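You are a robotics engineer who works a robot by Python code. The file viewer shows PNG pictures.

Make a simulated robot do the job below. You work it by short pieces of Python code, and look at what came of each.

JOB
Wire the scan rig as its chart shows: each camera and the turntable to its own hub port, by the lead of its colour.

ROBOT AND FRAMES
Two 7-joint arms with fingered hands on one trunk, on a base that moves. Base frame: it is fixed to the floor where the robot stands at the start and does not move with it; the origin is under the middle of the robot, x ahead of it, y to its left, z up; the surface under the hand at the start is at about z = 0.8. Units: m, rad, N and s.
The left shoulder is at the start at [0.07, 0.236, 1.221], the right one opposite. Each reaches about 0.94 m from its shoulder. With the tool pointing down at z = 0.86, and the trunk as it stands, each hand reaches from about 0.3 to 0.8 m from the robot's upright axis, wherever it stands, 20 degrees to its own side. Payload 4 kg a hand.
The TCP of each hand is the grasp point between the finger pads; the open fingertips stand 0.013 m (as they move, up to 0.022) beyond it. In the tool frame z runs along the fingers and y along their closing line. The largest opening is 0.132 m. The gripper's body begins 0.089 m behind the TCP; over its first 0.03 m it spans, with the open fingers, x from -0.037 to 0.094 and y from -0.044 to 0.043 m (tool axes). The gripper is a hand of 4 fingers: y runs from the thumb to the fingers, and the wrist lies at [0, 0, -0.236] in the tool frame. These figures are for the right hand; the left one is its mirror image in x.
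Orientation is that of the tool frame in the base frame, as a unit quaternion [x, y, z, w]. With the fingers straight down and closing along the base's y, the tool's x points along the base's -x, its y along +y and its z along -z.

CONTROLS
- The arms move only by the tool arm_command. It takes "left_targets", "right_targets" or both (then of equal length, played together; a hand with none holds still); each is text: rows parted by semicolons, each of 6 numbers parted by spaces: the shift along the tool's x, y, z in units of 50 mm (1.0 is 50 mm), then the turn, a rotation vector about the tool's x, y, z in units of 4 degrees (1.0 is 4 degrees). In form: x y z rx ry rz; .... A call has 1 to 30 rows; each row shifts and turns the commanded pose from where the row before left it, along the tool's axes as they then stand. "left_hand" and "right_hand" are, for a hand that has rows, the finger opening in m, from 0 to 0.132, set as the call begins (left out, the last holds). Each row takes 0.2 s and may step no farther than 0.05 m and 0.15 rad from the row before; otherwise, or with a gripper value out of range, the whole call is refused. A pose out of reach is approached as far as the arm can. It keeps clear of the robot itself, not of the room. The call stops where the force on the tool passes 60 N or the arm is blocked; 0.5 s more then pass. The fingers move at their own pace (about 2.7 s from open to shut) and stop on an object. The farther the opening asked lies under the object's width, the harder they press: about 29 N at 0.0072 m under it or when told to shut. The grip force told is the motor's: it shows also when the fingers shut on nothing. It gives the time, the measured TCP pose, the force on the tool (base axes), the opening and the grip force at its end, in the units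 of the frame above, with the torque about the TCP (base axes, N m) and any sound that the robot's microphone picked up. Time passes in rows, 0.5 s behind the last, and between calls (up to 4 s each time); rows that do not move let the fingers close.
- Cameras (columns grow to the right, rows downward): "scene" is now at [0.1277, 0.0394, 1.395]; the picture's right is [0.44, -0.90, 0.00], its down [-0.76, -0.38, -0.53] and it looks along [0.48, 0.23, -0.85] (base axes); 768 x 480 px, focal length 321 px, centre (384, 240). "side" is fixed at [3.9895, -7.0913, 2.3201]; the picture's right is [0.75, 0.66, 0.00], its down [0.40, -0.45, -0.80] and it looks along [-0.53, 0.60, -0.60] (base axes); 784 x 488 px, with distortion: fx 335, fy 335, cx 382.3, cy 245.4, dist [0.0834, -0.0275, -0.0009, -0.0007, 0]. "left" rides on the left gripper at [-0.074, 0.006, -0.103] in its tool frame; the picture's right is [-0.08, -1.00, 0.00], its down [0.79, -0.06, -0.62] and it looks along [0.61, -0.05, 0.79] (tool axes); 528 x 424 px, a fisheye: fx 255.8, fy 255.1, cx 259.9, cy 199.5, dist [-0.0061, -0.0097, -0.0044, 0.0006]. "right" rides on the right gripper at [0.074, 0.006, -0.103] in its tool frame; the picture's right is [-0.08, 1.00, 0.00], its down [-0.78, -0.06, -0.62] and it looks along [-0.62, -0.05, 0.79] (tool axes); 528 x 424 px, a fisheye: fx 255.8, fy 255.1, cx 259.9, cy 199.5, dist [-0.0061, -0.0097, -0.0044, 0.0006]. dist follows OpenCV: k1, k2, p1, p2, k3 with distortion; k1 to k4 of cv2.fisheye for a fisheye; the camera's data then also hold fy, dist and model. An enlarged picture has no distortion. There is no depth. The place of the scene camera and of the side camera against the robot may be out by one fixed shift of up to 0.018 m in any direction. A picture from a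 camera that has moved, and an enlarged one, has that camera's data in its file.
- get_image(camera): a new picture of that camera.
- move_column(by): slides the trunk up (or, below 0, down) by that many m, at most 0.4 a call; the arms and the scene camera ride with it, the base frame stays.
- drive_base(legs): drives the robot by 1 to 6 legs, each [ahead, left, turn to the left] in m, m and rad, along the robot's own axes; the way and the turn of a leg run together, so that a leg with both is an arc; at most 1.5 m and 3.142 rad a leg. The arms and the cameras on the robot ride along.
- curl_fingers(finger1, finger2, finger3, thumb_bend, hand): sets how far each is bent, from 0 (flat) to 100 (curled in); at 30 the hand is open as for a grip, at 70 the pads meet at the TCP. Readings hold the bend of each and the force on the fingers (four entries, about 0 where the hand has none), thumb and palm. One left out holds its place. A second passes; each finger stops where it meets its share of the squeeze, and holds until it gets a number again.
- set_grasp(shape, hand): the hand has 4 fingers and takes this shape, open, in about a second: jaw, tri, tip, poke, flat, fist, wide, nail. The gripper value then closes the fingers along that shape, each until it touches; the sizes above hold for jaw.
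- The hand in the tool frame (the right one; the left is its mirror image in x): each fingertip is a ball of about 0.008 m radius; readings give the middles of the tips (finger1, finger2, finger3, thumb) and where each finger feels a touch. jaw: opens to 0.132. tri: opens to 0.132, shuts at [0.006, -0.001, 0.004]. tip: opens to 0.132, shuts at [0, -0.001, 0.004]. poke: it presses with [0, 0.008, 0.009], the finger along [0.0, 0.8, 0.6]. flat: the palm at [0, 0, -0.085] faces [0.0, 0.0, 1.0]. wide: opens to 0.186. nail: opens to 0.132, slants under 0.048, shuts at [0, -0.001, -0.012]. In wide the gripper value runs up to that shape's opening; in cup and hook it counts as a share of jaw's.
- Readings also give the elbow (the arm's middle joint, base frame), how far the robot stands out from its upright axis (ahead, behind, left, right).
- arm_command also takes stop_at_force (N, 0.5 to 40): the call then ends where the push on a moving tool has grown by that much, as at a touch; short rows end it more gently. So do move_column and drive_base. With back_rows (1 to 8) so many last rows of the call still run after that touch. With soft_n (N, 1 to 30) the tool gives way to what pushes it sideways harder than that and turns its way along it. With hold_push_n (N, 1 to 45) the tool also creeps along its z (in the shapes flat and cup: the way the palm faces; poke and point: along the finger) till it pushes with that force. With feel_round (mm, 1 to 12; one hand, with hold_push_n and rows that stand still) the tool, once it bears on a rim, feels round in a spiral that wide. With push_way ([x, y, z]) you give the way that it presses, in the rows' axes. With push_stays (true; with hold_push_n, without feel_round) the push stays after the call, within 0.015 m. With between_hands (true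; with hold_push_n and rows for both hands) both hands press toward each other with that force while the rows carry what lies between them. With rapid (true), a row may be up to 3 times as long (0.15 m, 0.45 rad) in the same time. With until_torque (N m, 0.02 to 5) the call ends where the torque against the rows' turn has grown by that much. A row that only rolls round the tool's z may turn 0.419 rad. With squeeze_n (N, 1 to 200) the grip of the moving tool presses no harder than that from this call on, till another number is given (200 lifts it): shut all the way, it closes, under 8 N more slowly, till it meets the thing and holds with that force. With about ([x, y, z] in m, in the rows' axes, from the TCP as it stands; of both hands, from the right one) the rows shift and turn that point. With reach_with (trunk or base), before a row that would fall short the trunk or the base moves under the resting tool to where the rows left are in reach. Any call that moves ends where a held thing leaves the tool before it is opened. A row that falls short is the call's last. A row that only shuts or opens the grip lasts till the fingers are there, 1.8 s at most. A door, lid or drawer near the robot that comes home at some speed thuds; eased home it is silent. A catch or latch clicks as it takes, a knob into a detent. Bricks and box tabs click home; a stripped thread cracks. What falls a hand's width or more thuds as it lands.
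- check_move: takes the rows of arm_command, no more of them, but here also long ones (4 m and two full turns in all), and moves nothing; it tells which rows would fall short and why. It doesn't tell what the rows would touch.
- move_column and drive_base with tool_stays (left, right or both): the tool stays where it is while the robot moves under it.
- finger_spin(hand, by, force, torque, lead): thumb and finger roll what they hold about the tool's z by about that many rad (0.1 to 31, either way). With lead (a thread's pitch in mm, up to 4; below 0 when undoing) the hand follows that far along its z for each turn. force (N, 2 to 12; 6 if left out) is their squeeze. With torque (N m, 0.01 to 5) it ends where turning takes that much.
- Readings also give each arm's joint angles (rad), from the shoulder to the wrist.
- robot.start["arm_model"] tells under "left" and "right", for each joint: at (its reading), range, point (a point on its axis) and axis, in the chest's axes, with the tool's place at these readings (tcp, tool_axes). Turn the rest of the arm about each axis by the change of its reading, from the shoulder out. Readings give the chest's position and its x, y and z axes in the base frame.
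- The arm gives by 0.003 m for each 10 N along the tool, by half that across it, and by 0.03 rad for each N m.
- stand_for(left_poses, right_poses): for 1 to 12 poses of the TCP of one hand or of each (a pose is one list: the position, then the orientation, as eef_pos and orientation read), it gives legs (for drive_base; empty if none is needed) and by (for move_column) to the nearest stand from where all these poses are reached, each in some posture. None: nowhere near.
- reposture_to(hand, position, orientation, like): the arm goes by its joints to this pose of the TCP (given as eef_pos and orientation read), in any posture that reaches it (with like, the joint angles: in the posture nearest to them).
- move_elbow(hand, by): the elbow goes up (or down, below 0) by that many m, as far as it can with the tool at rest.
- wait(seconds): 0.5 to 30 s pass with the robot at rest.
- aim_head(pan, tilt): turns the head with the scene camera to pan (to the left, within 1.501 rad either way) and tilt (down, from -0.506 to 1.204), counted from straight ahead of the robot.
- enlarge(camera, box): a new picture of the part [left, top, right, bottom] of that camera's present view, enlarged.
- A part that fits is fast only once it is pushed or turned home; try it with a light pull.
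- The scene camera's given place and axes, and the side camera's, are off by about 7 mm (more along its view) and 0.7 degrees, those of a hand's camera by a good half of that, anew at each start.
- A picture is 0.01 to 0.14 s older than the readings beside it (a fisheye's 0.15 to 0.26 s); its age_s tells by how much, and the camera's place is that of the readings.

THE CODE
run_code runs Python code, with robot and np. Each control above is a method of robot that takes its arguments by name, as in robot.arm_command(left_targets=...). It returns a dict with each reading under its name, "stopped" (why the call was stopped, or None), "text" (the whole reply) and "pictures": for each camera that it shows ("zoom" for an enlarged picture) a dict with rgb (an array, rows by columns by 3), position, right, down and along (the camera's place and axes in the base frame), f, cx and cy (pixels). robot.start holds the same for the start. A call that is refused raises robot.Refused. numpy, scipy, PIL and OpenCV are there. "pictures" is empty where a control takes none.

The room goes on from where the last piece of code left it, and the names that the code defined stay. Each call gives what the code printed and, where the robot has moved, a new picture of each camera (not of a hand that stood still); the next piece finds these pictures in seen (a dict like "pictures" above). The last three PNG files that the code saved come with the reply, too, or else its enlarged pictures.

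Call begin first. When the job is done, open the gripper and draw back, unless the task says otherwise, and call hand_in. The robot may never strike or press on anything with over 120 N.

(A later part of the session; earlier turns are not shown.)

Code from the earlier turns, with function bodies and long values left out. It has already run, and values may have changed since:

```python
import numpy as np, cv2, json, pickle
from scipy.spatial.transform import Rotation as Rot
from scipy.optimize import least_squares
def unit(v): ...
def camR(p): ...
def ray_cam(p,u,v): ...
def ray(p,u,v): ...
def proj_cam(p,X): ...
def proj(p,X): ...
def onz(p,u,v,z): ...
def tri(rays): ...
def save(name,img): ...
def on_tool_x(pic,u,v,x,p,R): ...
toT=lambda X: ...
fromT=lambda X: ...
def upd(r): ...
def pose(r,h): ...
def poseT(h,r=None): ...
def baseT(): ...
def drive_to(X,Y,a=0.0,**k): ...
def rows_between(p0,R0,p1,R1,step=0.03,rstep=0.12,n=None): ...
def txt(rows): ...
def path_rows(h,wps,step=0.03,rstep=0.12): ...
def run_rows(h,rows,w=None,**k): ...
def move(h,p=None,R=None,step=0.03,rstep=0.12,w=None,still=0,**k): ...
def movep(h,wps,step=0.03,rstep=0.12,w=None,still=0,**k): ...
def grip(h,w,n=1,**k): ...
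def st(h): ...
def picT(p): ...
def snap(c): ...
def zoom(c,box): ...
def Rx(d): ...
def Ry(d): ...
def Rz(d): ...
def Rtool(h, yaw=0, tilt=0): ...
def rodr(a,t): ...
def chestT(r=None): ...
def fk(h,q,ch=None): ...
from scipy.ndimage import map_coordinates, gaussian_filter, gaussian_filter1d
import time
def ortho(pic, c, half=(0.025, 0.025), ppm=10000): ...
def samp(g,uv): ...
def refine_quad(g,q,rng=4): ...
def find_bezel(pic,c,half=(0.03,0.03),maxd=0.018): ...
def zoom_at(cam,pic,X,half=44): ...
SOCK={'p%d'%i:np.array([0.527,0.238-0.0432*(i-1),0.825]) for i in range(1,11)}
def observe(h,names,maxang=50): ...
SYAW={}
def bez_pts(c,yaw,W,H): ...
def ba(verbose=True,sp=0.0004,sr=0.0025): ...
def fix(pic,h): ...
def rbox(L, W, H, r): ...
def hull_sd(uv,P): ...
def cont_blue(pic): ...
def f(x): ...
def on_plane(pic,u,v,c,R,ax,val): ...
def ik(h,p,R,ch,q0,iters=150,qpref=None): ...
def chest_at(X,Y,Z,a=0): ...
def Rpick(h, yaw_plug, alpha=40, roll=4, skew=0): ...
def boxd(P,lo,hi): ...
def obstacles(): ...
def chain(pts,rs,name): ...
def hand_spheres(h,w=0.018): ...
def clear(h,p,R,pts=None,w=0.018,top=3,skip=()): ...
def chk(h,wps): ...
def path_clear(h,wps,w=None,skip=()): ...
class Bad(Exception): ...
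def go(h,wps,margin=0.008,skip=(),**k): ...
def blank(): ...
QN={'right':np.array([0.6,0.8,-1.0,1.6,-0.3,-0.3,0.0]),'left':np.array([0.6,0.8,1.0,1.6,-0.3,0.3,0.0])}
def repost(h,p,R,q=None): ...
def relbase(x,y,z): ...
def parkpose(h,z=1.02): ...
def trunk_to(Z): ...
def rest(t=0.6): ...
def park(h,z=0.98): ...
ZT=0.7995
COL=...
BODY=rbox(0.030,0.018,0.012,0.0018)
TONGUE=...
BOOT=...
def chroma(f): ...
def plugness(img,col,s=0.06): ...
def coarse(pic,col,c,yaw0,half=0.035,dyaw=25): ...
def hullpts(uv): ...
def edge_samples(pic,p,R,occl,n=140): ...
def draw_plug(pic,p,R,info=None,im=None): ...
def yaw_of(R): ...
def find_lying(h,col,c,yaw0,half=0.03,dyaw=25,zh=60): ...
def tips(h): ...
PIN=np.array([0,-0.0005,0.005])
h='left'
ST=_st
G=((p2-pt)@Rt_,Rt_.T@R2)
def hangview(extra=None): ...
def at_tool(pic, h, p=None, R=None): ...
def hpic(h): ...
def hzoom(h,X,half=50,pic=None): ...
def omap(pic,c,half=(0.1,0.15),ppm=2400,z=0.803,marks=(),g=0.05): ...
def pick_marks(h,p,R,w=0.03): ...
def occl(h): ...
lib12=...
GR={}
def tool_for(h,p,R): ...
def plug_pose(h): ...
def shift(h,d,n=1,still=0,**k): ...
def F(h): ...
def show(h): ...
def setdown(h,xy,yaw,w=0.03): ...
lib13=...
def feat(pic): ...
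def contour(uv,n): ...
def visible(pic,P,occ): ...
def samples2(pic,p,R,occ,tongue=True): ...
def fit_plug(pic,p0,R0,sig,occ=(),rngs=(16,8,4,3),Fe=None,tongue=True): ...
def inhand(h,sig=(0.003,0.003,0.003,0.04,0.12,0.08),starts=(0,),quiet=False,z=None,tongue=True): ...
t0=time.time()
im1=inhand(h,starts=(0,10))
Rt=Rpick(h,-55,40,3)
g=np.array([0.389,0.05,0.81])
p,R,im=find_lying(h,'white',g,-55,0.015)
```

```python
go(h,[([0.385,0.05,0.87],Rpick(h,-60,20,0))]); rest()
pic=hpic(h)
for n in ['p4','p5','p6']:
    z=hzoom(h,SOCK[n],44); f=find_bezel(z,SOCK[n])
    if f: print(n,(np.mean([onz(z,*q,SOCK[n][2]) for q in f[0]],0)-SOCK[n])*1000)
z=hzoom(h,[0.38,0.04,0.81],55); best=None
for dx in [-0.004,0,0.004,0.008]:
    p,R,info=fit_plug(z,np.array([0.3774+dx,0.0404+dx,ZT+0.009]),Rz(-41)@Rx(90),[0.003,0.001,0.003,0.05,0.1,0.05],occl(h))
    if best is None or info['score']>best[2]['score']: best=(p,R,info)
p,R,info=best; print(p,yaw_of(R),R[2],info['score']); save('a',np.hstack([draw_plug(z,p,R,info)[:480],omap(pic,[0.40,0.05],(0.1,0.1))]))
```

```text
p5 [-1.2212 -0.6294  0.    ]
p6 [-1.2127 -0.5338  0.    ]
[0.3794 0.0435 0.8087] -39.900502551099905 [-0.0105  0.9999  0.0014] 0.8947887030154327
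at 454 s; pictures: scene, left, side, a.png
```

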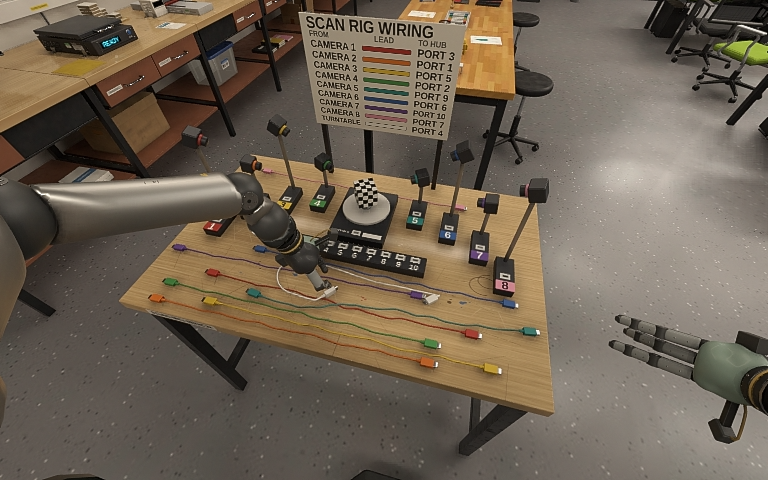

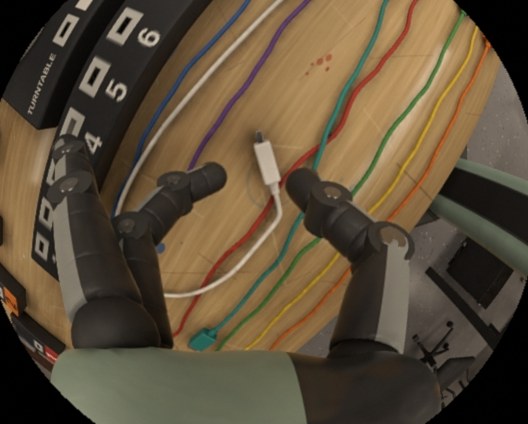

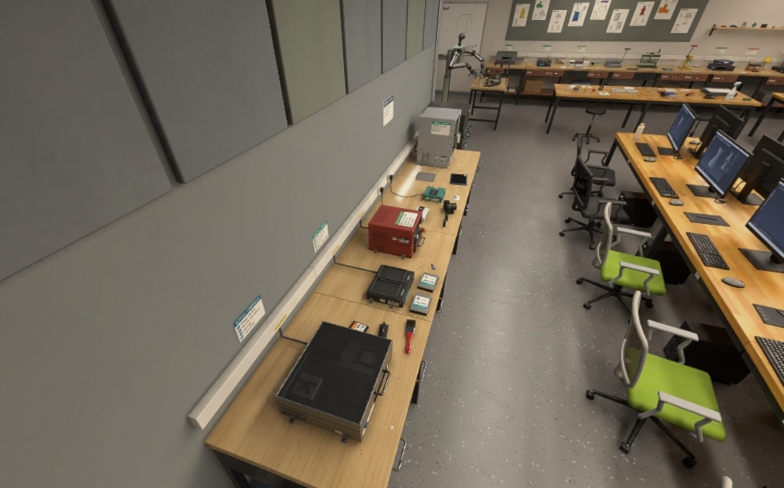

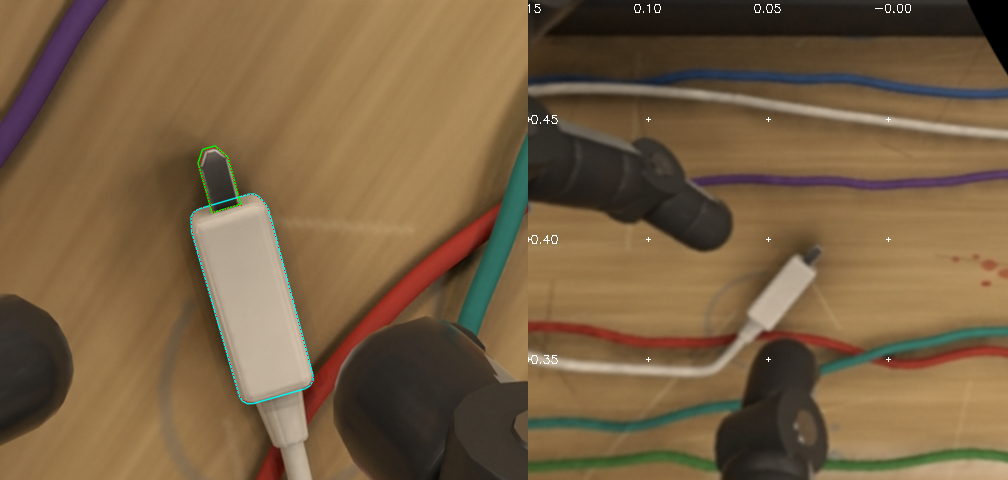

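```python
lib14 = r'''
def safe(h,p,R,w=0.03,skip=('table',),m=0.002):
    c=clear(h,p,R,w=w,top=2,skip=skip)
    if c[0][0]<m: raise Bad('clearance %s'%c)
'''
open('lib14.py','w').write(lib14); exec(lib14)
Rt=Rpick(h,-45,30,3); n=np.array([np.cos(np.radians(50)),np.sin(np.radians(50)),0])
th_t=np.array([0,-0.0244,0.0025])
s0=np.array([p[0],p[1],ZT+0.022])-n*0.020; P0=s0-Rt@th_t; P1=P0+n*0.017-[0,0,0.002]
safe(h,P0,Rt); safe(h,P1,Rt)
go(h,[(P0+[0,0,0.02],Rt)],w=0.04); rest(); P0=s0-Rt@np.array(ST['r']['left_fingertips'][3]); P1=P0+n*0.017-[0,0,0.002]; safe(h,P1,Rt)
move(h,P0,Rt,step=0.005,still=1); move(h,P1,Rt,step=0.002,stop_at_force=5); rest(); print(F(h))
Rt=Rpick(h,-45,40,3); g=np.array([p[0],p[1],0.81])+n*0.015
go(h,[(g-Rt@PIN+[0,0,0.03],Rt)],margin=0.003,w=0.03); rest()
p,R,im=find_lying(h,'white',g,-40,0.02); save('a',im)
```

```text
[ 0.0849 -0.4158  0.67  ]
white score 0.48 p [0.3849 0.0511 0.8057] yaw -33.3 inl 0.64 [-0.1   0.7   0.25  0.03 -0.11 -0.76]
at 461 s; pictures: scene, left, side, a.png
```

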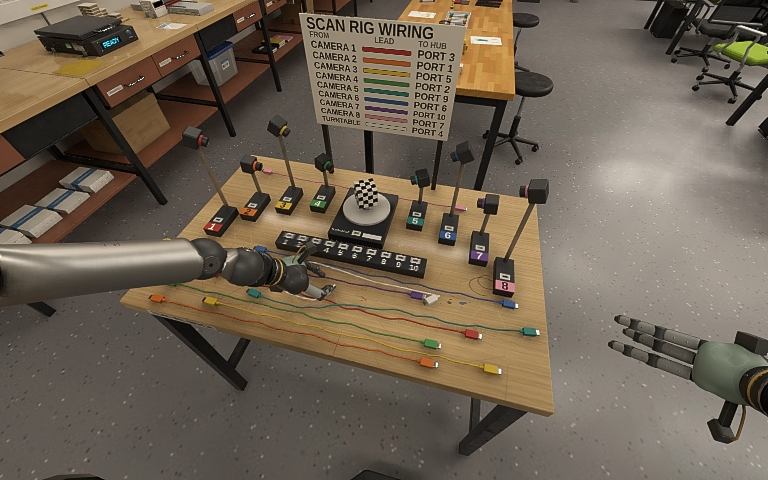

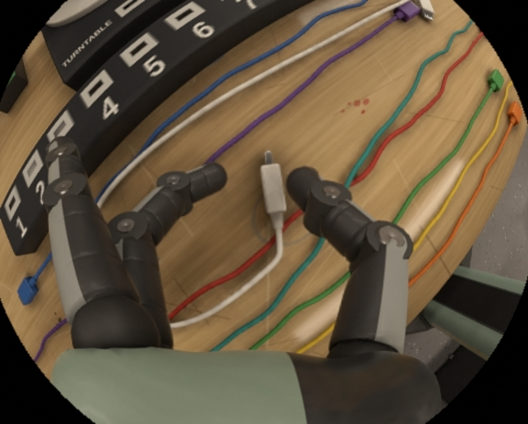

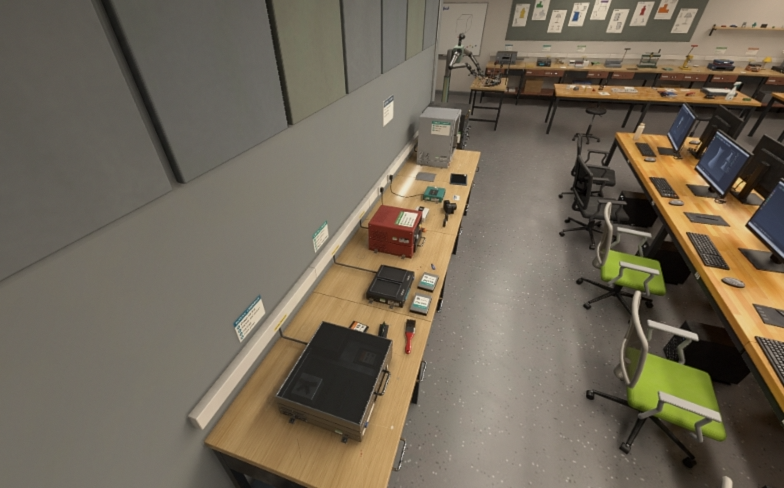

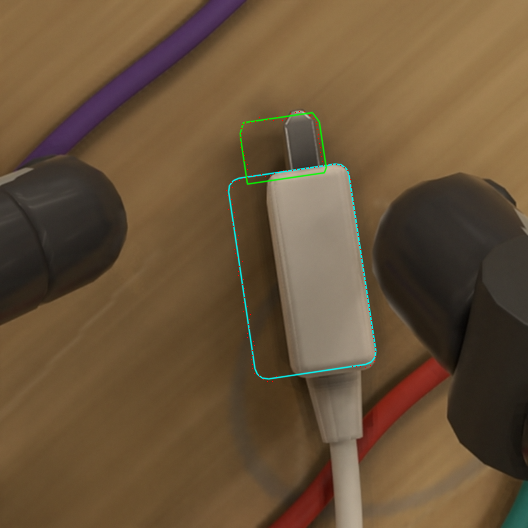

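```python
z=hzoom(h,p,55); best=None
for dx in [-0.004,-0.002,0]:
    pp,RR,info=fit_plug(z,np.array([p[0]+dx*0.6,p[1]+dx*0.8,ZT+0.009]),Rz(-33)@Rx(90),[0.003,0.001,0.003,0.05,0.1,0.05],occl(h))
    if best is None or info['score']>best[2]['score']: best=(pp,RR,info)
p,R,info=best; print(p,yaw_of(R),R[2],info['score'])
n=Rz(yaw_of(R)+90)[:,0]; Rt=poseT(h)[1]
s0=np.array([p[0],p[1],ZT+0.018+0.0105])+n*0.002; P0=s0-Rt@np.array(ST['r']['left_fingertips'][3])
safe(h,P0+n*0.015-[0,0,0.005],Rt)
move(h,P0+[0,0,0.005],Rt,step=0.005,still=1)
shift(h,[0,0,-0.009],18,stop_at_force=2.0); rest(); print(F(h),tips(h)[3])
for i in range(4):
    shift(h,n*0.0035+[0,0,[-0.0003,0,-0.0005,-0.001][i]],2,2); print(F(h).round(1),end=' ')
shift(h,[0,0,0.012],2,2)
g=np.array([p[0],p[1],0.81])+n*0.015
p,R,im=find_lying(h,'white',g,-35,0.02); save('a',im)
```

```text
[0.3829 0.0494 0.8074] -33.46169705888773 [0.0077 1.     0.0016] 0.8783118044853147
  > stopped in row 9 (left hand): the force on the tool changed by as much as was asked
[-0.2457 -0.2219 -0.14  ] [0.3818 0.049  0.8301]
[-0.5 -1.   2. ] [0.3 0.1 2.5] [-0.1  0.1  0.4] [-0.  -0.2  0. ] white score 0.40 p [0.3914 0.0492 0.8056] yaw -67.5 inl 0.56 [ 0.35  1.13  0.06  0.11  0.02 -7.54]
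at 470 s; pictures: scene, left, side, a.png
```

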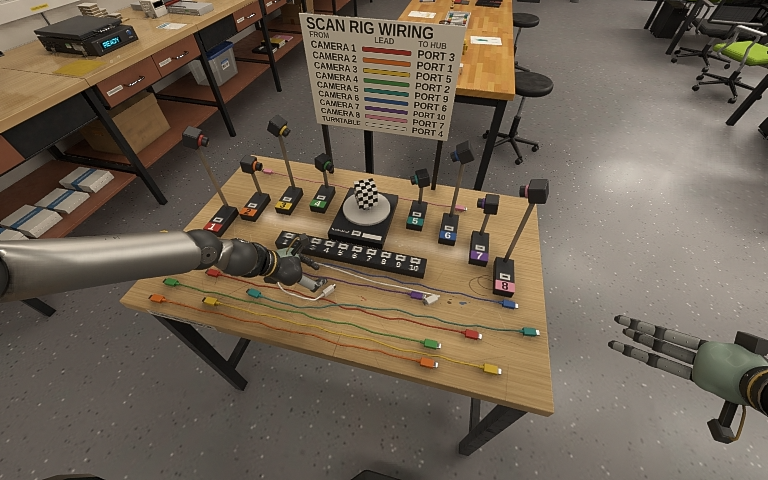

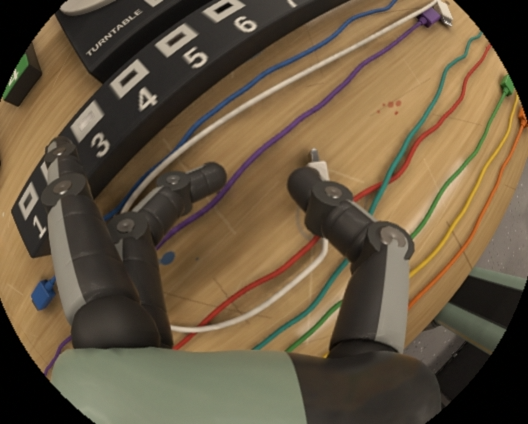

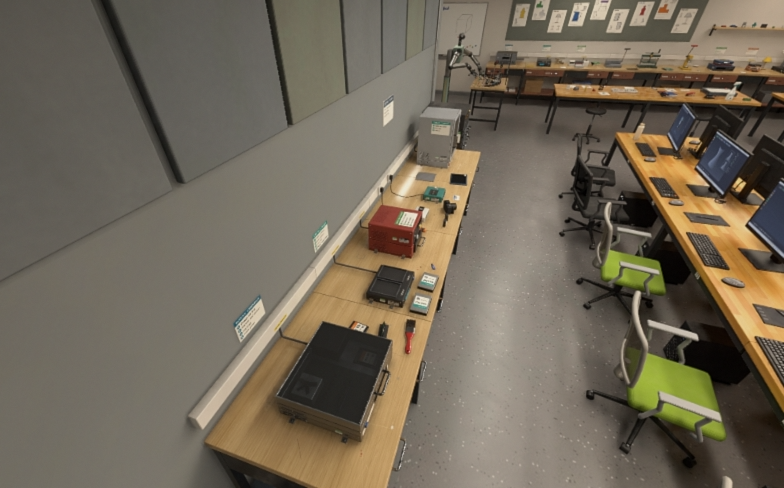

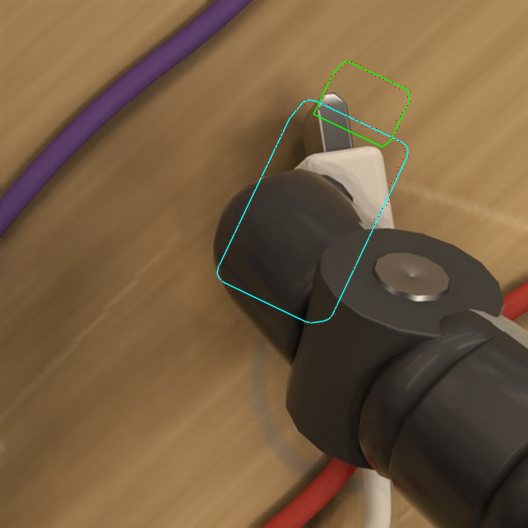

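```python
lib15 = r'''
def coarse(pic,col,c,yaw0,half=0.035,dyaw=25,hw=0.009):
    ppm=2000; im,xs,ys=ortho(pic,np.array([c[0],c[1],ZT+(0.008 if hw>0.008 else 0.013)]),(half+0.025,half+0.025),ppm)
    m=plugness(im,COL[col],0.05 if col=='white' else 0.07).astype(np.float32); best=None; g=np.arange(-48,49)/ppm; KX,KY=np.meshgrid(-g,-g,indexing='ij')
    for yaw in yaw0+np.arange(-dyaw,dyaw+.1,2.5):
        a=np.radians(yaw); u=KX*np.cos(a)+KY*np.sin(a); v=-KX*np.sin(a)+KY*np.cos(a)
        i=(abs(u)<0.015)&(abs(v)<hw); o=(abs(u)<0.02)&(abs(v)<hw+0.006)&~i
        S=cv2.filter2D(m,-1,(i/i.sum()-o/o.sum()).astype(np.float32))[50:-50,50:-50]; k=np.unravel_index(S.argmax(),S.shape)
        if best is None or S[k]>best[0]: best=(S[k],xs[k[0]+50],ys[k[1]+50],yaw)
    return best
def find_lying(h,col,c,yaw0,half=0.03,dyaw=25,zh=60,side=False):
    z=hzoom(h,[c[0],c[1],ZT+0.006],zh); s,x,y,yaw=coarse(z,col,c,yaw0,half,dyaw,0.006 if side else 0.009); Fe=feat(z); best=None
    for d in [0,-0.002,0.002]:
        p0=np.array([x,y,ZT+(0.009 if side else 0.006)])+Rz(yaw)[:,0]*d
        c=fit_plug(z,p0,Rz(yaw)@Rx(90*side),[0.003,0.001,0.003,0.02,0.1,0.02] if side else [0.003,0.003,0.001,0.02,0.02,0.1],occl(h),Fe=Fe)
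        if best is None or c[2]['score']>best[2]['score']: best=c
        if best[2]['score']>0.8: break
    p,R,info=best; print(col,'coarse %.2f'%s,'p',p,'yaw %.1f'%yaw_of(R),'inl %.2f score %.2f'%(info['inl'],info['score']))
    ST['score']=info['score']; return p,R,draw_plug(z,p,R,info)
def pick_pose(h,p,R,alpha=40,roll=3,back=0.005,skew=0):
    Rt=Rpick(h,yaw_of(R),alpha,roll,skew); g=p-back*R[:,0]; g[2]=ZT+0.011
    return g-Rt@PIN,Rt
def touch(h): return [l for l in ST['r']['text'].split('\n') if l.startswith(h+'_touch')]
def descend(h,P,Rt,w=0.03,fz=3.0):
    safe(h,P,Rt,w); move(h,P+[0,0,0.012],Rt,step=0.01,still=1); move(h,P+[0,0,0.004],Rt,step=0.004,still=1)
    for i in range(12):
        shift(h,[0,0,-0.0008],1,2); ff=ST['r'][h+'_finger forces']
        if max(ff)>1.0 or F(h)[2]>fz: break
    print('touch at',(tips(h)[:,2]-ZT).round(4),'ff',ff,'F',F(h).round(1),touch(h))
'''
open('lib15.py','w').write(lib15); exec(lib15)
Rt=Rpick(h,-40,42,4); go(h,[(np.array([0.383,0.049,0.845])-Rt@PIN,Rt)],w=0.028,margin=0.003); rest(); st(h)
p,R,im=find_lying(h,'white',[0.383,0.049],-33,0.012,side=True)
P,Rt=pick_pose(h,p,R,43,5,0.005); print(chk(h,[(P,Rt)])['text'].split('\n')[0],clear(h,P,Rt,w=0.028))
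save('a',im)
```

```text
left p [0.3788 0.0517 0.8502] z [ 0.5394 -0.3913 -0.7456] y [0.6439 0.7623 0.0658] w 0.0286 gf 0.1 F [-0.2  0.3 -0. ] q [0.908, 1.129, -1.639, 1.712, -0.192, -0.162, 2.69] elb [0.03 0.31 1.25]
white coarse 0.77 p [0.3817 0.0488 0.8082] yaw -33.4 inl 1.00 score 0.97
every row is in reach [(0.0013, 'table', 'thumb'), (0.0435, 'hub', 'spare'), (0.1181, 'ttbase', 'spare')]
at 472 s; pictures: scene, left, side, a.png
```

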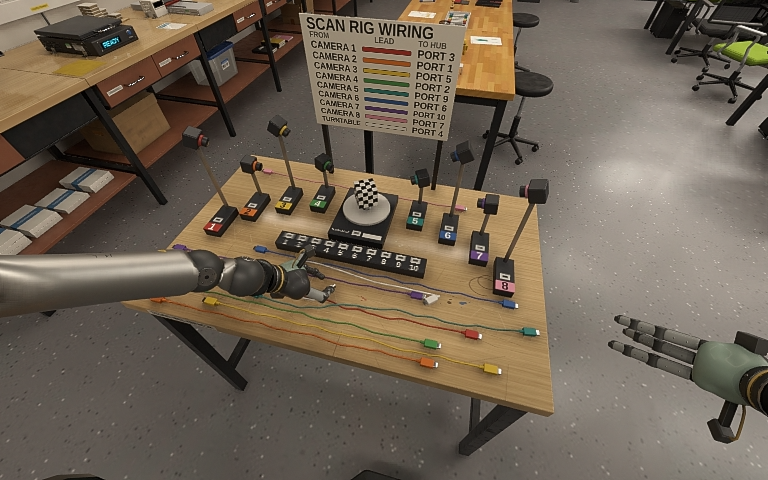

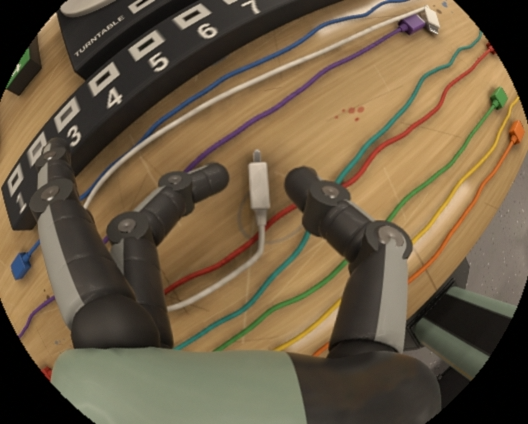

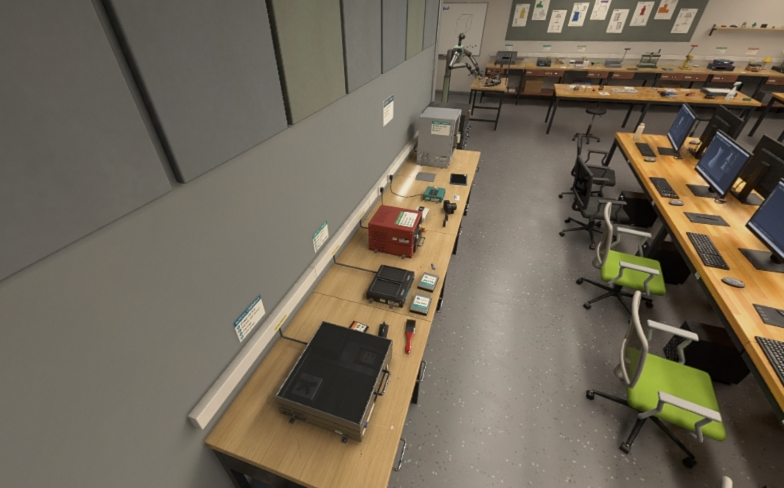

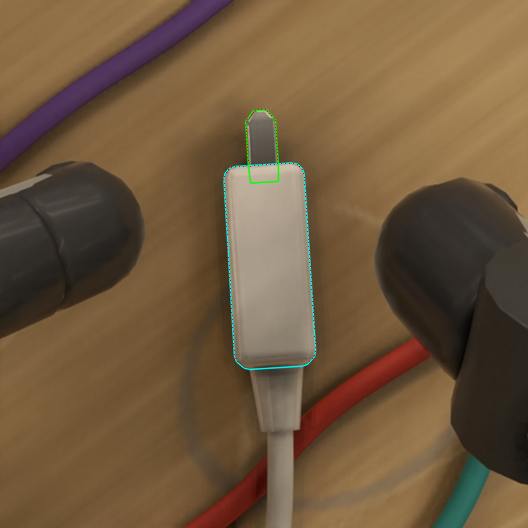

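```python
P,Rt=pick_pose(h,p,R,43,5,0.004)
descend(h,P,Rt,0.028); rest()
z0=hzoom(h,p,70)
shift(h,[0,0,0.0006],1,1)
r=upd(robot.curl_fingers(finger1=0,finger3=0,finger2=85,thumb_bend=85,hand=h)); show(h)
rest(1.5); show(h); print(F(h),touch(h))
pt,Rt=poseT(h); GR[h]=((p-pt)@Rt,Rt.T@R); im=inhand(h)
save('a',np.hstack([z0['rgb'],im]))
```

```text
touch at [0.0507 0.0156 0.0187 0.0121] ff [0.0, 0.1, 0.0, 0.0, 1.4, 0.1] F [ 0.5 -0.6  1.2] ['left_touch: [-, -, -, [0.0061, -0.0263, 0.0142]]']
left fingers w 0.1083 bend [0.0, 71.0, 0.0, 67.0] ff [0.0, 5.8, 0.0, 0.1, 6.2, 0.0] tips [[-0.0231, 0.104, -0.0129], [0.0001, 0.009, 0.0012], [0.0225, 0.1041, -0.0131], [-0.0008, -0.0162, 0.0047]]
left fingers w 0.1083 bend [0.0, 71.0, 0.0, 67.0] ff [0.0, 5.6, 0.1, 0.0, 6.1, 0.0] tips [[-0.0231, 0.104, -0.0129], [0.0001, 0.009, 0.0012], [0.0225, 0.1041, -0.0131], [-0.0008, -0.0162, 0.0047]]
[-0.5552  0.2019  0.57  ] ['left_touch: [-, [0.0002, 0.0035, 0.0007], -, [0.0009, -0.0081, 0.0045]]']
inhand: pinch in plug [-2.6  2.  -2.2] gamma 46.3 change [-1.7  2.6  3.1] [-0.   3.4 -0.2] inl 0.90 score 0.69
at 479 s; pictures: scene, left, side, a.png
```

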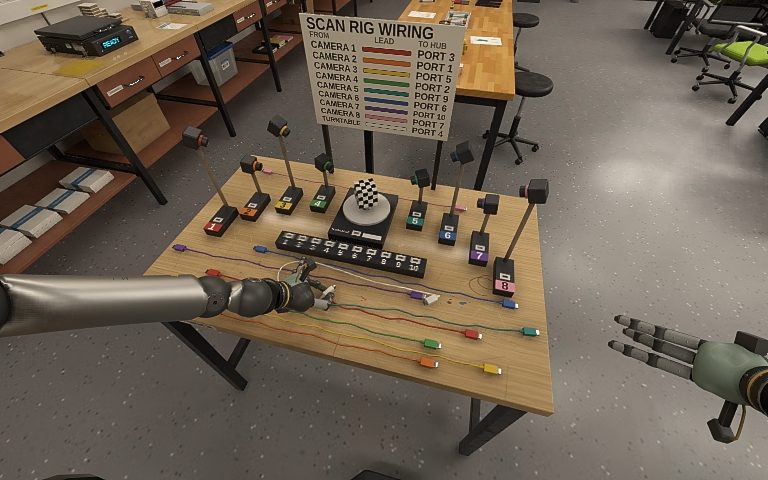

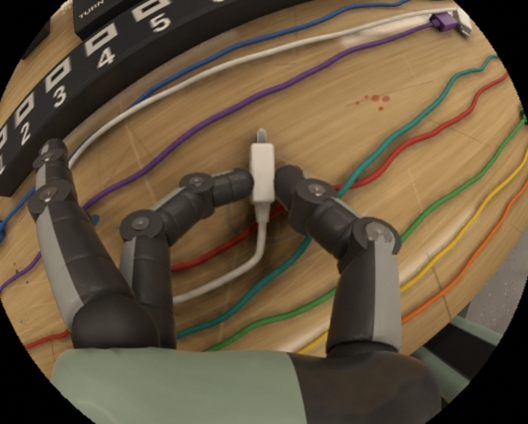

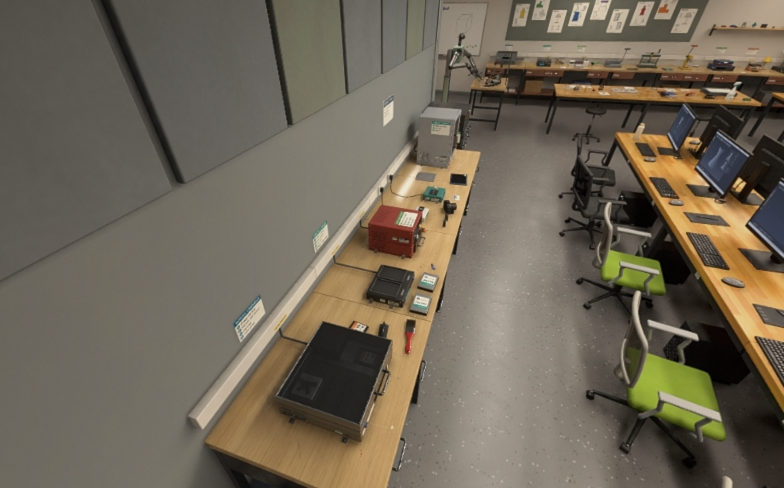

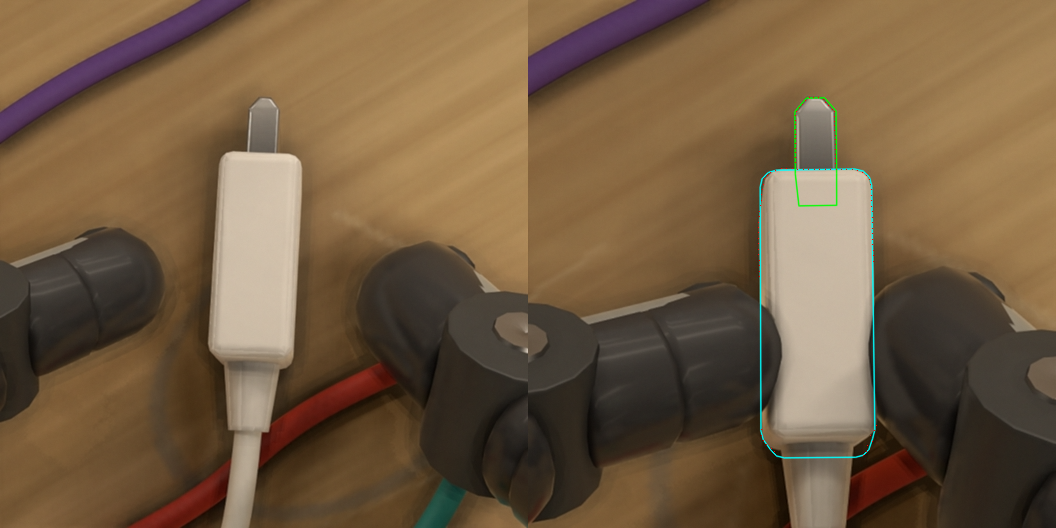

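```python
shift(h,[0,0,0.05],5,1,squeeze_n=60); show(h)
r=upd(robot.curl_fingers(finger1=0,finger3=0,finger2=85,thumb_bend=85,hand=h)); rest(1); show(h); print(touch(h))
GR[h]=((p-pt)@Rt+[0,-0.003,0],Rt.T@R)
im=inhand(h,sig=(0.002,0.0015,0.003,0.08,0.1,0.05)); im=inhand(h,sig=(0.002,0.0015,0.003,0.08,0.1,0.05)); save('a',im)
```

```text
left fingers w 0.1085 bend [0.0, 71.0, 0.0, 67.0] ff [0.0, 5.7, 0.0, 0.1, 5.8, 0.1] tips [[-0.0231, 0.104, -0.0129], [0.0001, 0.009, 0.0012], [0.0225, 0.1041, -0.0131], [-0.0008, -0.0162, 0.0047]]
left fingers w 0.104 bend [0.0, 70.0, 0.0, 68.0] ff [0.1, 15.4, 0.0, 0.0, 15.4, 0.0] tips [[-0.0231, 0.104, -0.0129], [-0.0003, 0.0117, 0.0013], [0.0225, 0.1041, -0.0131], [-0.0001, -0.0126, 0.003]]
['left_touch: [-, [0.0001, 0.007, 0.0014], -, [-0.0001, -0.0056, 0.0029]]']
inhand: pinch in plug [-3.3  4.3 -0.7] gamma 48.3 change [-1.1  0.6 -0.9] [-1.6 -5.1  1. ] inl 0.59 score 0.21
inhand: pinch in plug [-3.3  4.1 -0.7] gamma 48.5 change [-0.   0.2  0.2] [-1.6 -0.1  0.2] inl 0.52 score 0.21
at 482 s; pictures: scene, left, side, a.png
```

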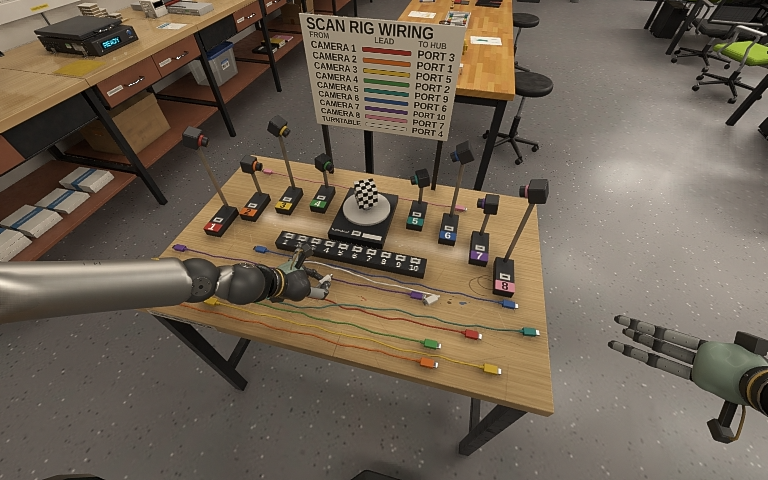

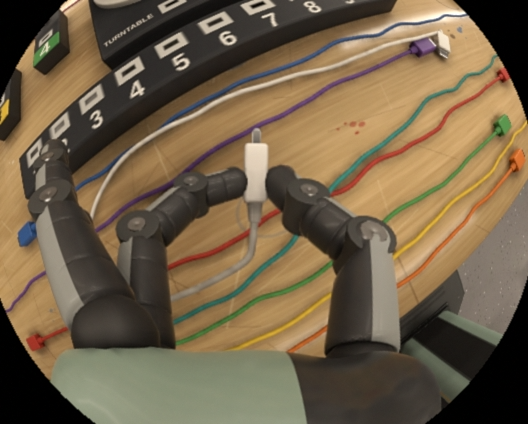

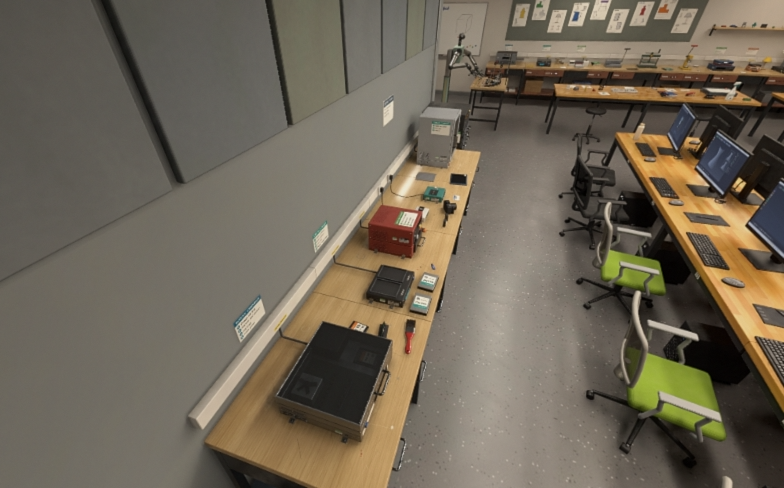

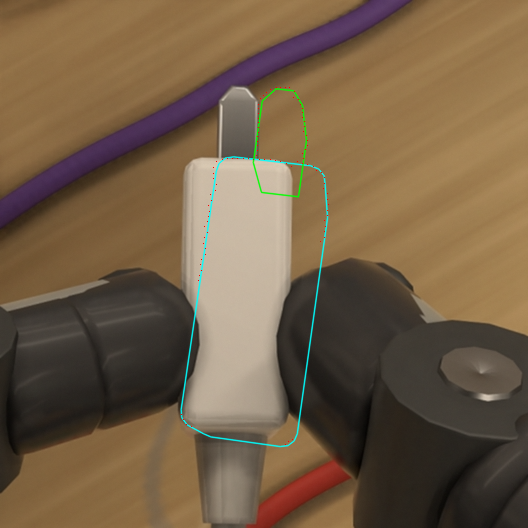

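```python
lib16 = r'''
def coarse2d(pic,p,R,occ,Fe,rng=50,rot=10):
    P,N,T=samples2(pic,p,R,occ); c=proj(pic,p)[0]
    GX=np.stack([cv2.GaussianBlur(cv2.Sobel(g.astype(np.float32),cv2.CV_32F,1,0)/8,(0,0),1.5) for g in Fe],-1)
    GY=np.stack([cv2.GaussianBlur(cv2.Sobel(g.astype(np.float32),cv2.CV_32F,0,1)/8,(0,0),1.5) for g in Fe],-1)
    s=np.arange(-rng,rng+1,3); SX,SY=[a.ravel() for a in np.meshgrid(s,s)]; H,W=GX.shape[:2]; out=[]
    for a in np.arange(-rot,rot+.1,2):
        M=Rz(a)[:2,:2]; Q=(P-c)@M.T+c; Nq=N@M.T
        u=np.clip((Q[None,:,0]+SX[:,None]).astype(int),0,W-1); v=np.clip((Q[None,:,1]+SY[:,None]).astype(int),0,H-1)
        g=np.linalg.norm(GX[v,u]*Nq[None,:,0,None]+GY[v,u]*Nq[None,:,1,None],axis=-1)
        S=np.clip(g/0.03,0,1).mean(1); k=S.argmax(); out.append((S[k],a,SX[k],SY[k]))
    sc,a,dx,dy=max(out); o,d=ray(pic,c[0]+dx,c[1]+dy); d0=unit(p-o)
    return o+d*np.linalg.norm(p-o),Rot.from_rotvec(d0*np.radians(a)).as_matrix()@R
def inhand(h,sig=(0.003,0.003,0.003,0.05,0.1,0.08),starts=(0,),quiet=False,z=None,tongue=True,search=True):
    pt,Rt=poseT(h); g=GR[h]; z=z or hzoom(h,pt+Rt@(g[0]+g[1]@[0.004,0,0]),55); Fe=feat(z); best=None; oc=occl(h)
    for s in starts:
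        D=Ry(s); p,R=pt+Rt@(PIN+D@(g[0]-PIN)),Rt@D@g[1]
        if search: p,R=coarse2d(z,p,R,oc,Fe)
        p,R,info=fit_plug(z,p,R,sig,oc,Fe=Fe,tongue=tongue,rngs=(10,6,4,3))
        if best is None or info['score']>best[2]['score']: best=(p,R,info)
    p,R,info=best; old=GR[h]; GR[h]=((p-pt)@Rt,Rt.T@R); a=GR[h][1][:,0]; ST['score']=info['score']
    if not quiet: print('inhand: pinch in plug',((PIN-GR[h][0])@GR[h][1]*1000).round(1),'gamma %.1f'%np.degrees(np.arctan2(abs(a[0]),a[2])),'change',((GR[h][0]-old[0])@old[1]*1000).round(1),np.degrees(Rot.from_matrix(old[1].T@GR[h][1]).as_rotvec()).round(1),'inl %.2f score %.2f'%(info['inl'],info['score']))
    return draw_plug(z,p,R,info)
'''
open('lib16.py','w').write(lib16); exec(lib16)
GR[h]=((p-pt)@Rt,Rt.T@R)
im=inhand(h,sig=(0.002,0.002,0.003,0.08,0.1,0.05)); print(GR[h][0]*1000); save('a',im)
for bx,by in [(-0.18,-0.22),(-0.1,-0.1),(-0.05,-0.05),(-0.1,0.05)]:
    P,Rt2=tool_for(h,SOCK['tt']+[0,0,0.015],np.column_stack([[0,0,-1],[0,1,0],[1,0,0]]))
    q,e,m,pts=ik(h,P,Rt2,chest_at(bx,by,1.36),QN[h]); print(bx,by,q.round(2),round(e,3),round(m,2),Rt2[:,2],Rt2[:,1],clear(h,P,Rt2,pts,0.012))
```

```text
inhand: pinch in plug [-4.1  7.   1.2] gamma 49.4 change [ 0.  -2.2 -0.2] [-0.7  2.1  2.7] inl 0.89 score 0.80
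[ 1.5006  0.1713 13.0045]
-0.18 -0.22 [ 0.9  -0.02 -2.19  0.3   0.    2.01 -0.62] 0.572 1.0 [-0.0448 -0.758  -0.6507] [-0.9946  0.0952 -0.0424] [(-0.0019, 'hub', 'spare'), (0.0077, 'platter', 'thumb'), (0.008, 'ttbase', 'finger')]
-0.1 -0.1 [ 1.04  0.11 -2.21  0.3   0.    1.42 -0.57] 0.089 1.0 [-0.0448 -0.758  -0.6507] [-0.9946  0.0952 -0.0424] [(-0.0019, 'hub', 'spare'), (0.0077, 'platter', 'thumb'), (0.008, 'ttbase', 'finger')]
-0.05 -0.05 [ 1.18  0.36 -1.89  0.67 -0.58  0.89 -1.06] 0.0 0.74 [-0.0448 -0.758  -0.6507] [-0.9946  0.0952 -0.0424] [(-0.0019, 'hub', 'spare'), (0.0077, 'platter', 'thumb'), (0.008, 'ttbase', 'finger')]
-0.1 0.05 [ 1.14  0.02 -2.24  0.3   0.    1.12 -0.44] 0.183 1.0 [-0.0448 -0.758  -0.6507] [-0.9946  0.0952 -0.0424] [(-0.0019, 'hub', 'spare'), (0.0077, 'platter', 'thumb'), (0.008, 'ttbase', 'finger')]
at 482 s; pictures: a.png
```

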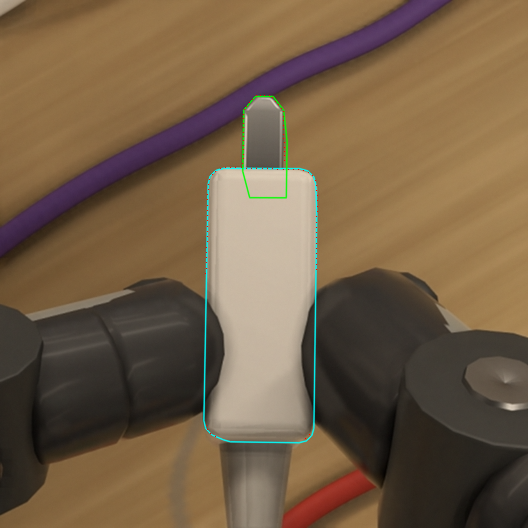

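```python
GR[h]=(GR[h][0]-GR[h][1][:,1]*(-0.002),GR[h][1])
RS=np.column_stack([[0,0,-1],[0,1,0],[1,0,0]]).astype(float)
P,Rt2=tool_for(h,SOCK['p4']+[0,0,0.015],RS); print(clear(h,P,Rt2,None,0.012))
go(h,[([0.38,0.07,0.92],Rtool(h,90,-10)),([0.40,0.09,0.93],Rtool(h,0,20))]); st(h)
drive_to(-0.10,-0.06,0,tool_stays='left'); st(h)
go(h,[(P+[-0.04,0,0.06],Rt2),(P+[0,0,0.03],Rt2)],step=0.02); upd(robot.aim_head(pan=0.25,tilt=0.85)); rest(); st(h)
im=inhand(h,sig=(0.002,0.001,0.002,0.04,0.1,0.05))
sc=snap('scene'); z=zoom_at('scene',sc,SOCK['p4']+[0,0,0.02],(64,40)); save('a',im); save('b',z['rgb'])
```

```text
[(0.008, 'hub', 'finger'), (0.0221, 'ttbase', 'thumb'), (0.0286, 'table', 'spare')]
left p [0.4007 0.0906 0.9317] z [ 0.3403  0.0043 -0.9403] y [ 0.0055 -1.     -0.0026] w 0.104 gf 15.0 F [-0.3  0.3  0.1] q [1.571, 0.941, -2.014, 1.763, -0.881, -0.332, 0.752] elb [0.12 0.28 1.35]
left p [0.4031 0.0928 0.9313] z [ 0.3401  0.0034 -0.9404] y [ 0.0114 -0.9999  0.0005] w 0.1039 gf 15.4 F [ 0.7 -0.2 -0.1] q [1.527, 0.607, -1.981, 2.0, -1.103, -0.553, 1.333] elb [0.27 0.35 1.34]
left p [0.5245 0.1053 0.8811] z [-0.0428 -0.7582 -0.6506] y [-0.9942  0.0966 -0.0472] w 0.1039 gf 15.4 F [ 0.2 -0.2 -0.3] q [1.332, 0.545, -2.168, 0.922, -0.23, 0.944, -0.791] elb [0.26 0.33 1.27]
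inhand: pinch in plug [-4.   5.6  1.4] gamma 51.6 change [ 0.1 -0.5 -0.2] [ 0.6 -0.7  2.2] inl 0.66 score 0.63
at 498 s; pictures: scene, right, left, side, a.png, b.png
```

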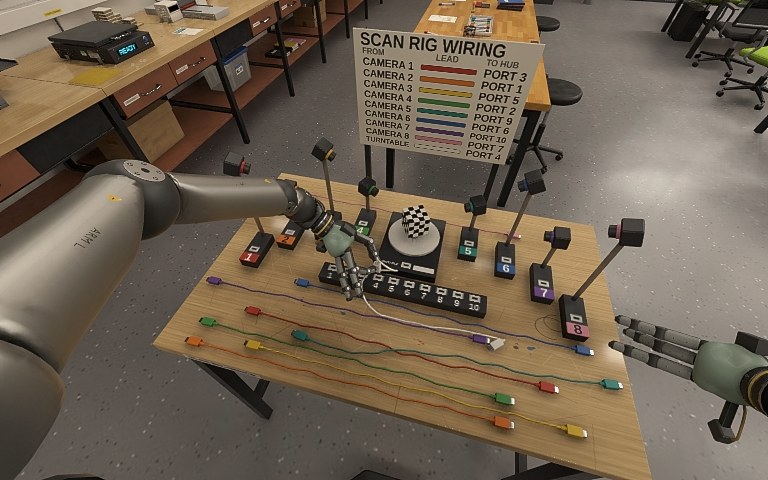

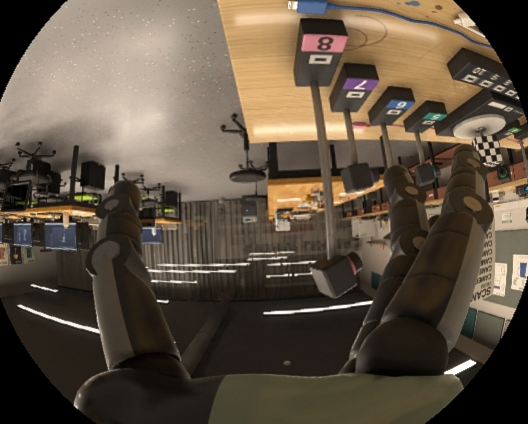

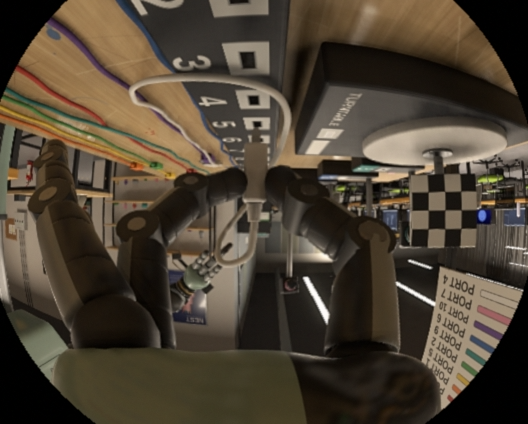

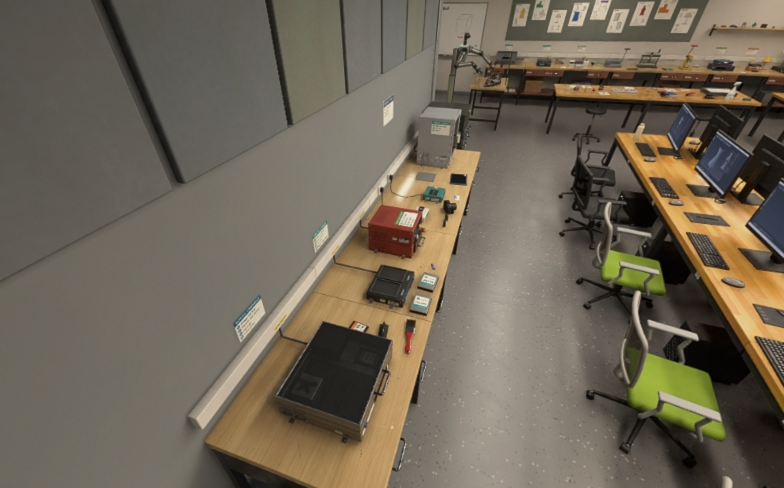

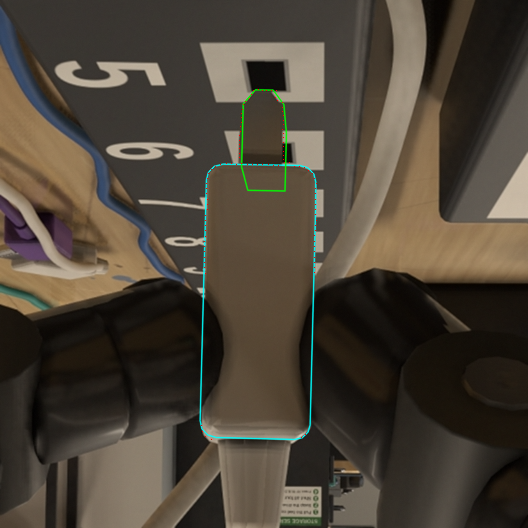

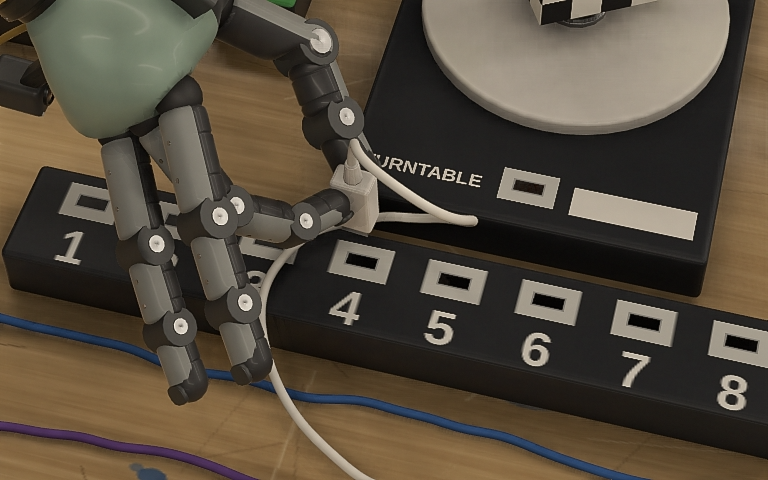

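```python
lib17 = r'''
SCAL=dict(rv=np.zeros(3))
def adj(pic,dp,rv):
    q=dict(pic); q['position']=pic['position']+dp; q['right'],q['down'],q['along']=(camR(pic)@Rot.from_rotvec(rv).as_matrix()).T; return q
def loc(pic,names,sp=0.01,sr=0.02,maxd=0.018,quiet=False):
    D=[]
    for n in names:
        u=proj(pic,SOCK[n])[0]; H,W=pic['rgb'].shape[:2]
        if not(0<u[0]<W and 0<u[1]<H): continue
        f=find_bezel(pic,SOCK[n],maxd=maxd)
        if f: D.append((n,bez_pts(SOCK[n],SYAW.get(n,0),0.026,0.018),f[0]))
    if not D: print('no bezel'); return None
    res=lambda x: np.r_[np.concatenate([(proj(adj(pic,x[:3]*sp,x[3:]*sr),B)-q).ravel()/0.3 for n,B,q in D]),x]
    s=least_squares(res,np.zeros(6),loss='soft_l1',f_scale=2)
    if not quiet: print('loc',[d[0] for d in D],(s.x[:3]*sp*1000).round(1),np.degrees(s.x[3:]*sr).round(2),'rms px %.2f'%(np.sqrt(np.mean(s.fun[:-6]**2))*0.3))
    return adj(pic,s.x[:3]*sp,s.x[3:]*sr)
def fit_multi(views,p0,R0,sig,rngs=(8,5,3)):
    # views: (pic,occ)
    Fs=[feat(v[0]) for v in views]; sig=np.array(sig,float); x=np.zeros(6)
    get=lambda x:(p0+R0@(x[:3]*sig[:3]),R0@Rot.from_rotvec(x[3:]*sig[3:]).as_matrix())
    dist=lambda pic,p,R,E,T: np.where(T,hull_sd(proj(pic,TONGUE@R.T+p),E),hull_sd(proj(pic,BODY@R.T+p),E))
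    for rng in rngs:
        p,R=get(x); D=[]
        for (pic,occ),Fe in zip(views,Fs):
            P,N,T=samples2(pic,p,R,occ); o=np.arange(-rng-3,rng+3.01,0.5); U=P[:,None,:]+o[None,:,None]*N[:,None,:]
            G=np.sqrt(sum(gaussian_filter1d(samp(g,U),2,axis=1,order=1,mode='nearest')**2 for g in Fe))[:,6:-6]
            k=(G*np.exp(-0.5*(o[6:-6]/(1.3*rng))**2)).argmax(1); gk=G[np.arange(len(k)),k]
            D.append((pic,P+o[6:-6][k][:,None]*N,T,np.clip(gk/0.03,0.1,1)*np.where(T,0.6,1)))
        def res(x):
            out=[]; c=max(1.0,rng/4)
            for pic,E,T,w in D:
                d=dist(pic,*get(x),E,T)/0.7; out.append(w*np.sign(d)*c*np.sqrt(np.log1p((d/c)**2))*0.5)
            return np.concatenate(out+[x])
        x=least_squares(res,x,x_scale=np.r_[0.001/sig[:3],0.05/sig[3:]],max_nfev=15).x
    p,R=get(x); return p,R,[dict(E=E,inl=float(np.mean(abs(dist(pic,p,R,E,T))<1.5))) for pic,E,T,w in D]
def crop(pic,X,half,k=1):
    c=proj(pic,X)[0]; M=np.array([[k,0,half[0]*k-c[0]*k],[0,k,half[1]*k-c[1]*k]]); q=dict(pic)
    M2=M.copy(); M2[:,2]+=0.5*k-0.5
    q['rgb']=cv2.warpAffine(pic['rgb'],M2,(int(2*half[0]*k),int(2*half[1]*k)),flags=cv2.INTER_CUBIC)
    q['f']=pic['f']*k; q['fy']=pic.get('fy',pic['f'])*k; q['cx']=pic['cx']*k+M[0,2]; q['cy']=pic['cy']*k+M[1,2]; return q
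def draw_sock(pic,n,im):
    for W,H in[(0.026,0.018),(0.0133,0.0057)]:
        cv2.polylines(im,[np.int32((proj(pic,bez_pts(SOCK[n],SYAW.get(n,0),W,H))-0.5)*16)],True,(255,0,255),1,cv2.LINE_AA,4)
    return im
'''
open('lib17.py','w').write(lib17); exec(lib17)
print(onz(z,361,261,0.8295)-SOCK['p4'],onz(z,548,302,0.8295)-SOCK['p6'])
d0=SOCK['p4']-onz(z,361,261,0.8295)
zs=loc(adj(z,d0,np.zeros(3)),['p4','p5','p6','p7','p8','tt'])
p,R=plug_pose(h); zo=hzoom(h,p+R[:,0]*0.015,70)
zl=loc(zo,['p4','p5'],0.001,0.002)
c=crop(zs,p+[0,0,-0.015],(88,88),3)
save('a',np.hstack([draw_sock(zo,'p4',draw_plug(zo,p,R)),draw_plug(c,p,R)]))
```

```text
[-0.0008  0.0107 -0.    ] [-0.0007  0.0085  0.    ]
loc ['p4', 'p5', 'p6', 'p7', 'tt'] [ 12.2  10.1 -15. ] [-0.2   0.42  0.17] rms px 0.25
no bezel
at 498 s; pictures: a.png
```

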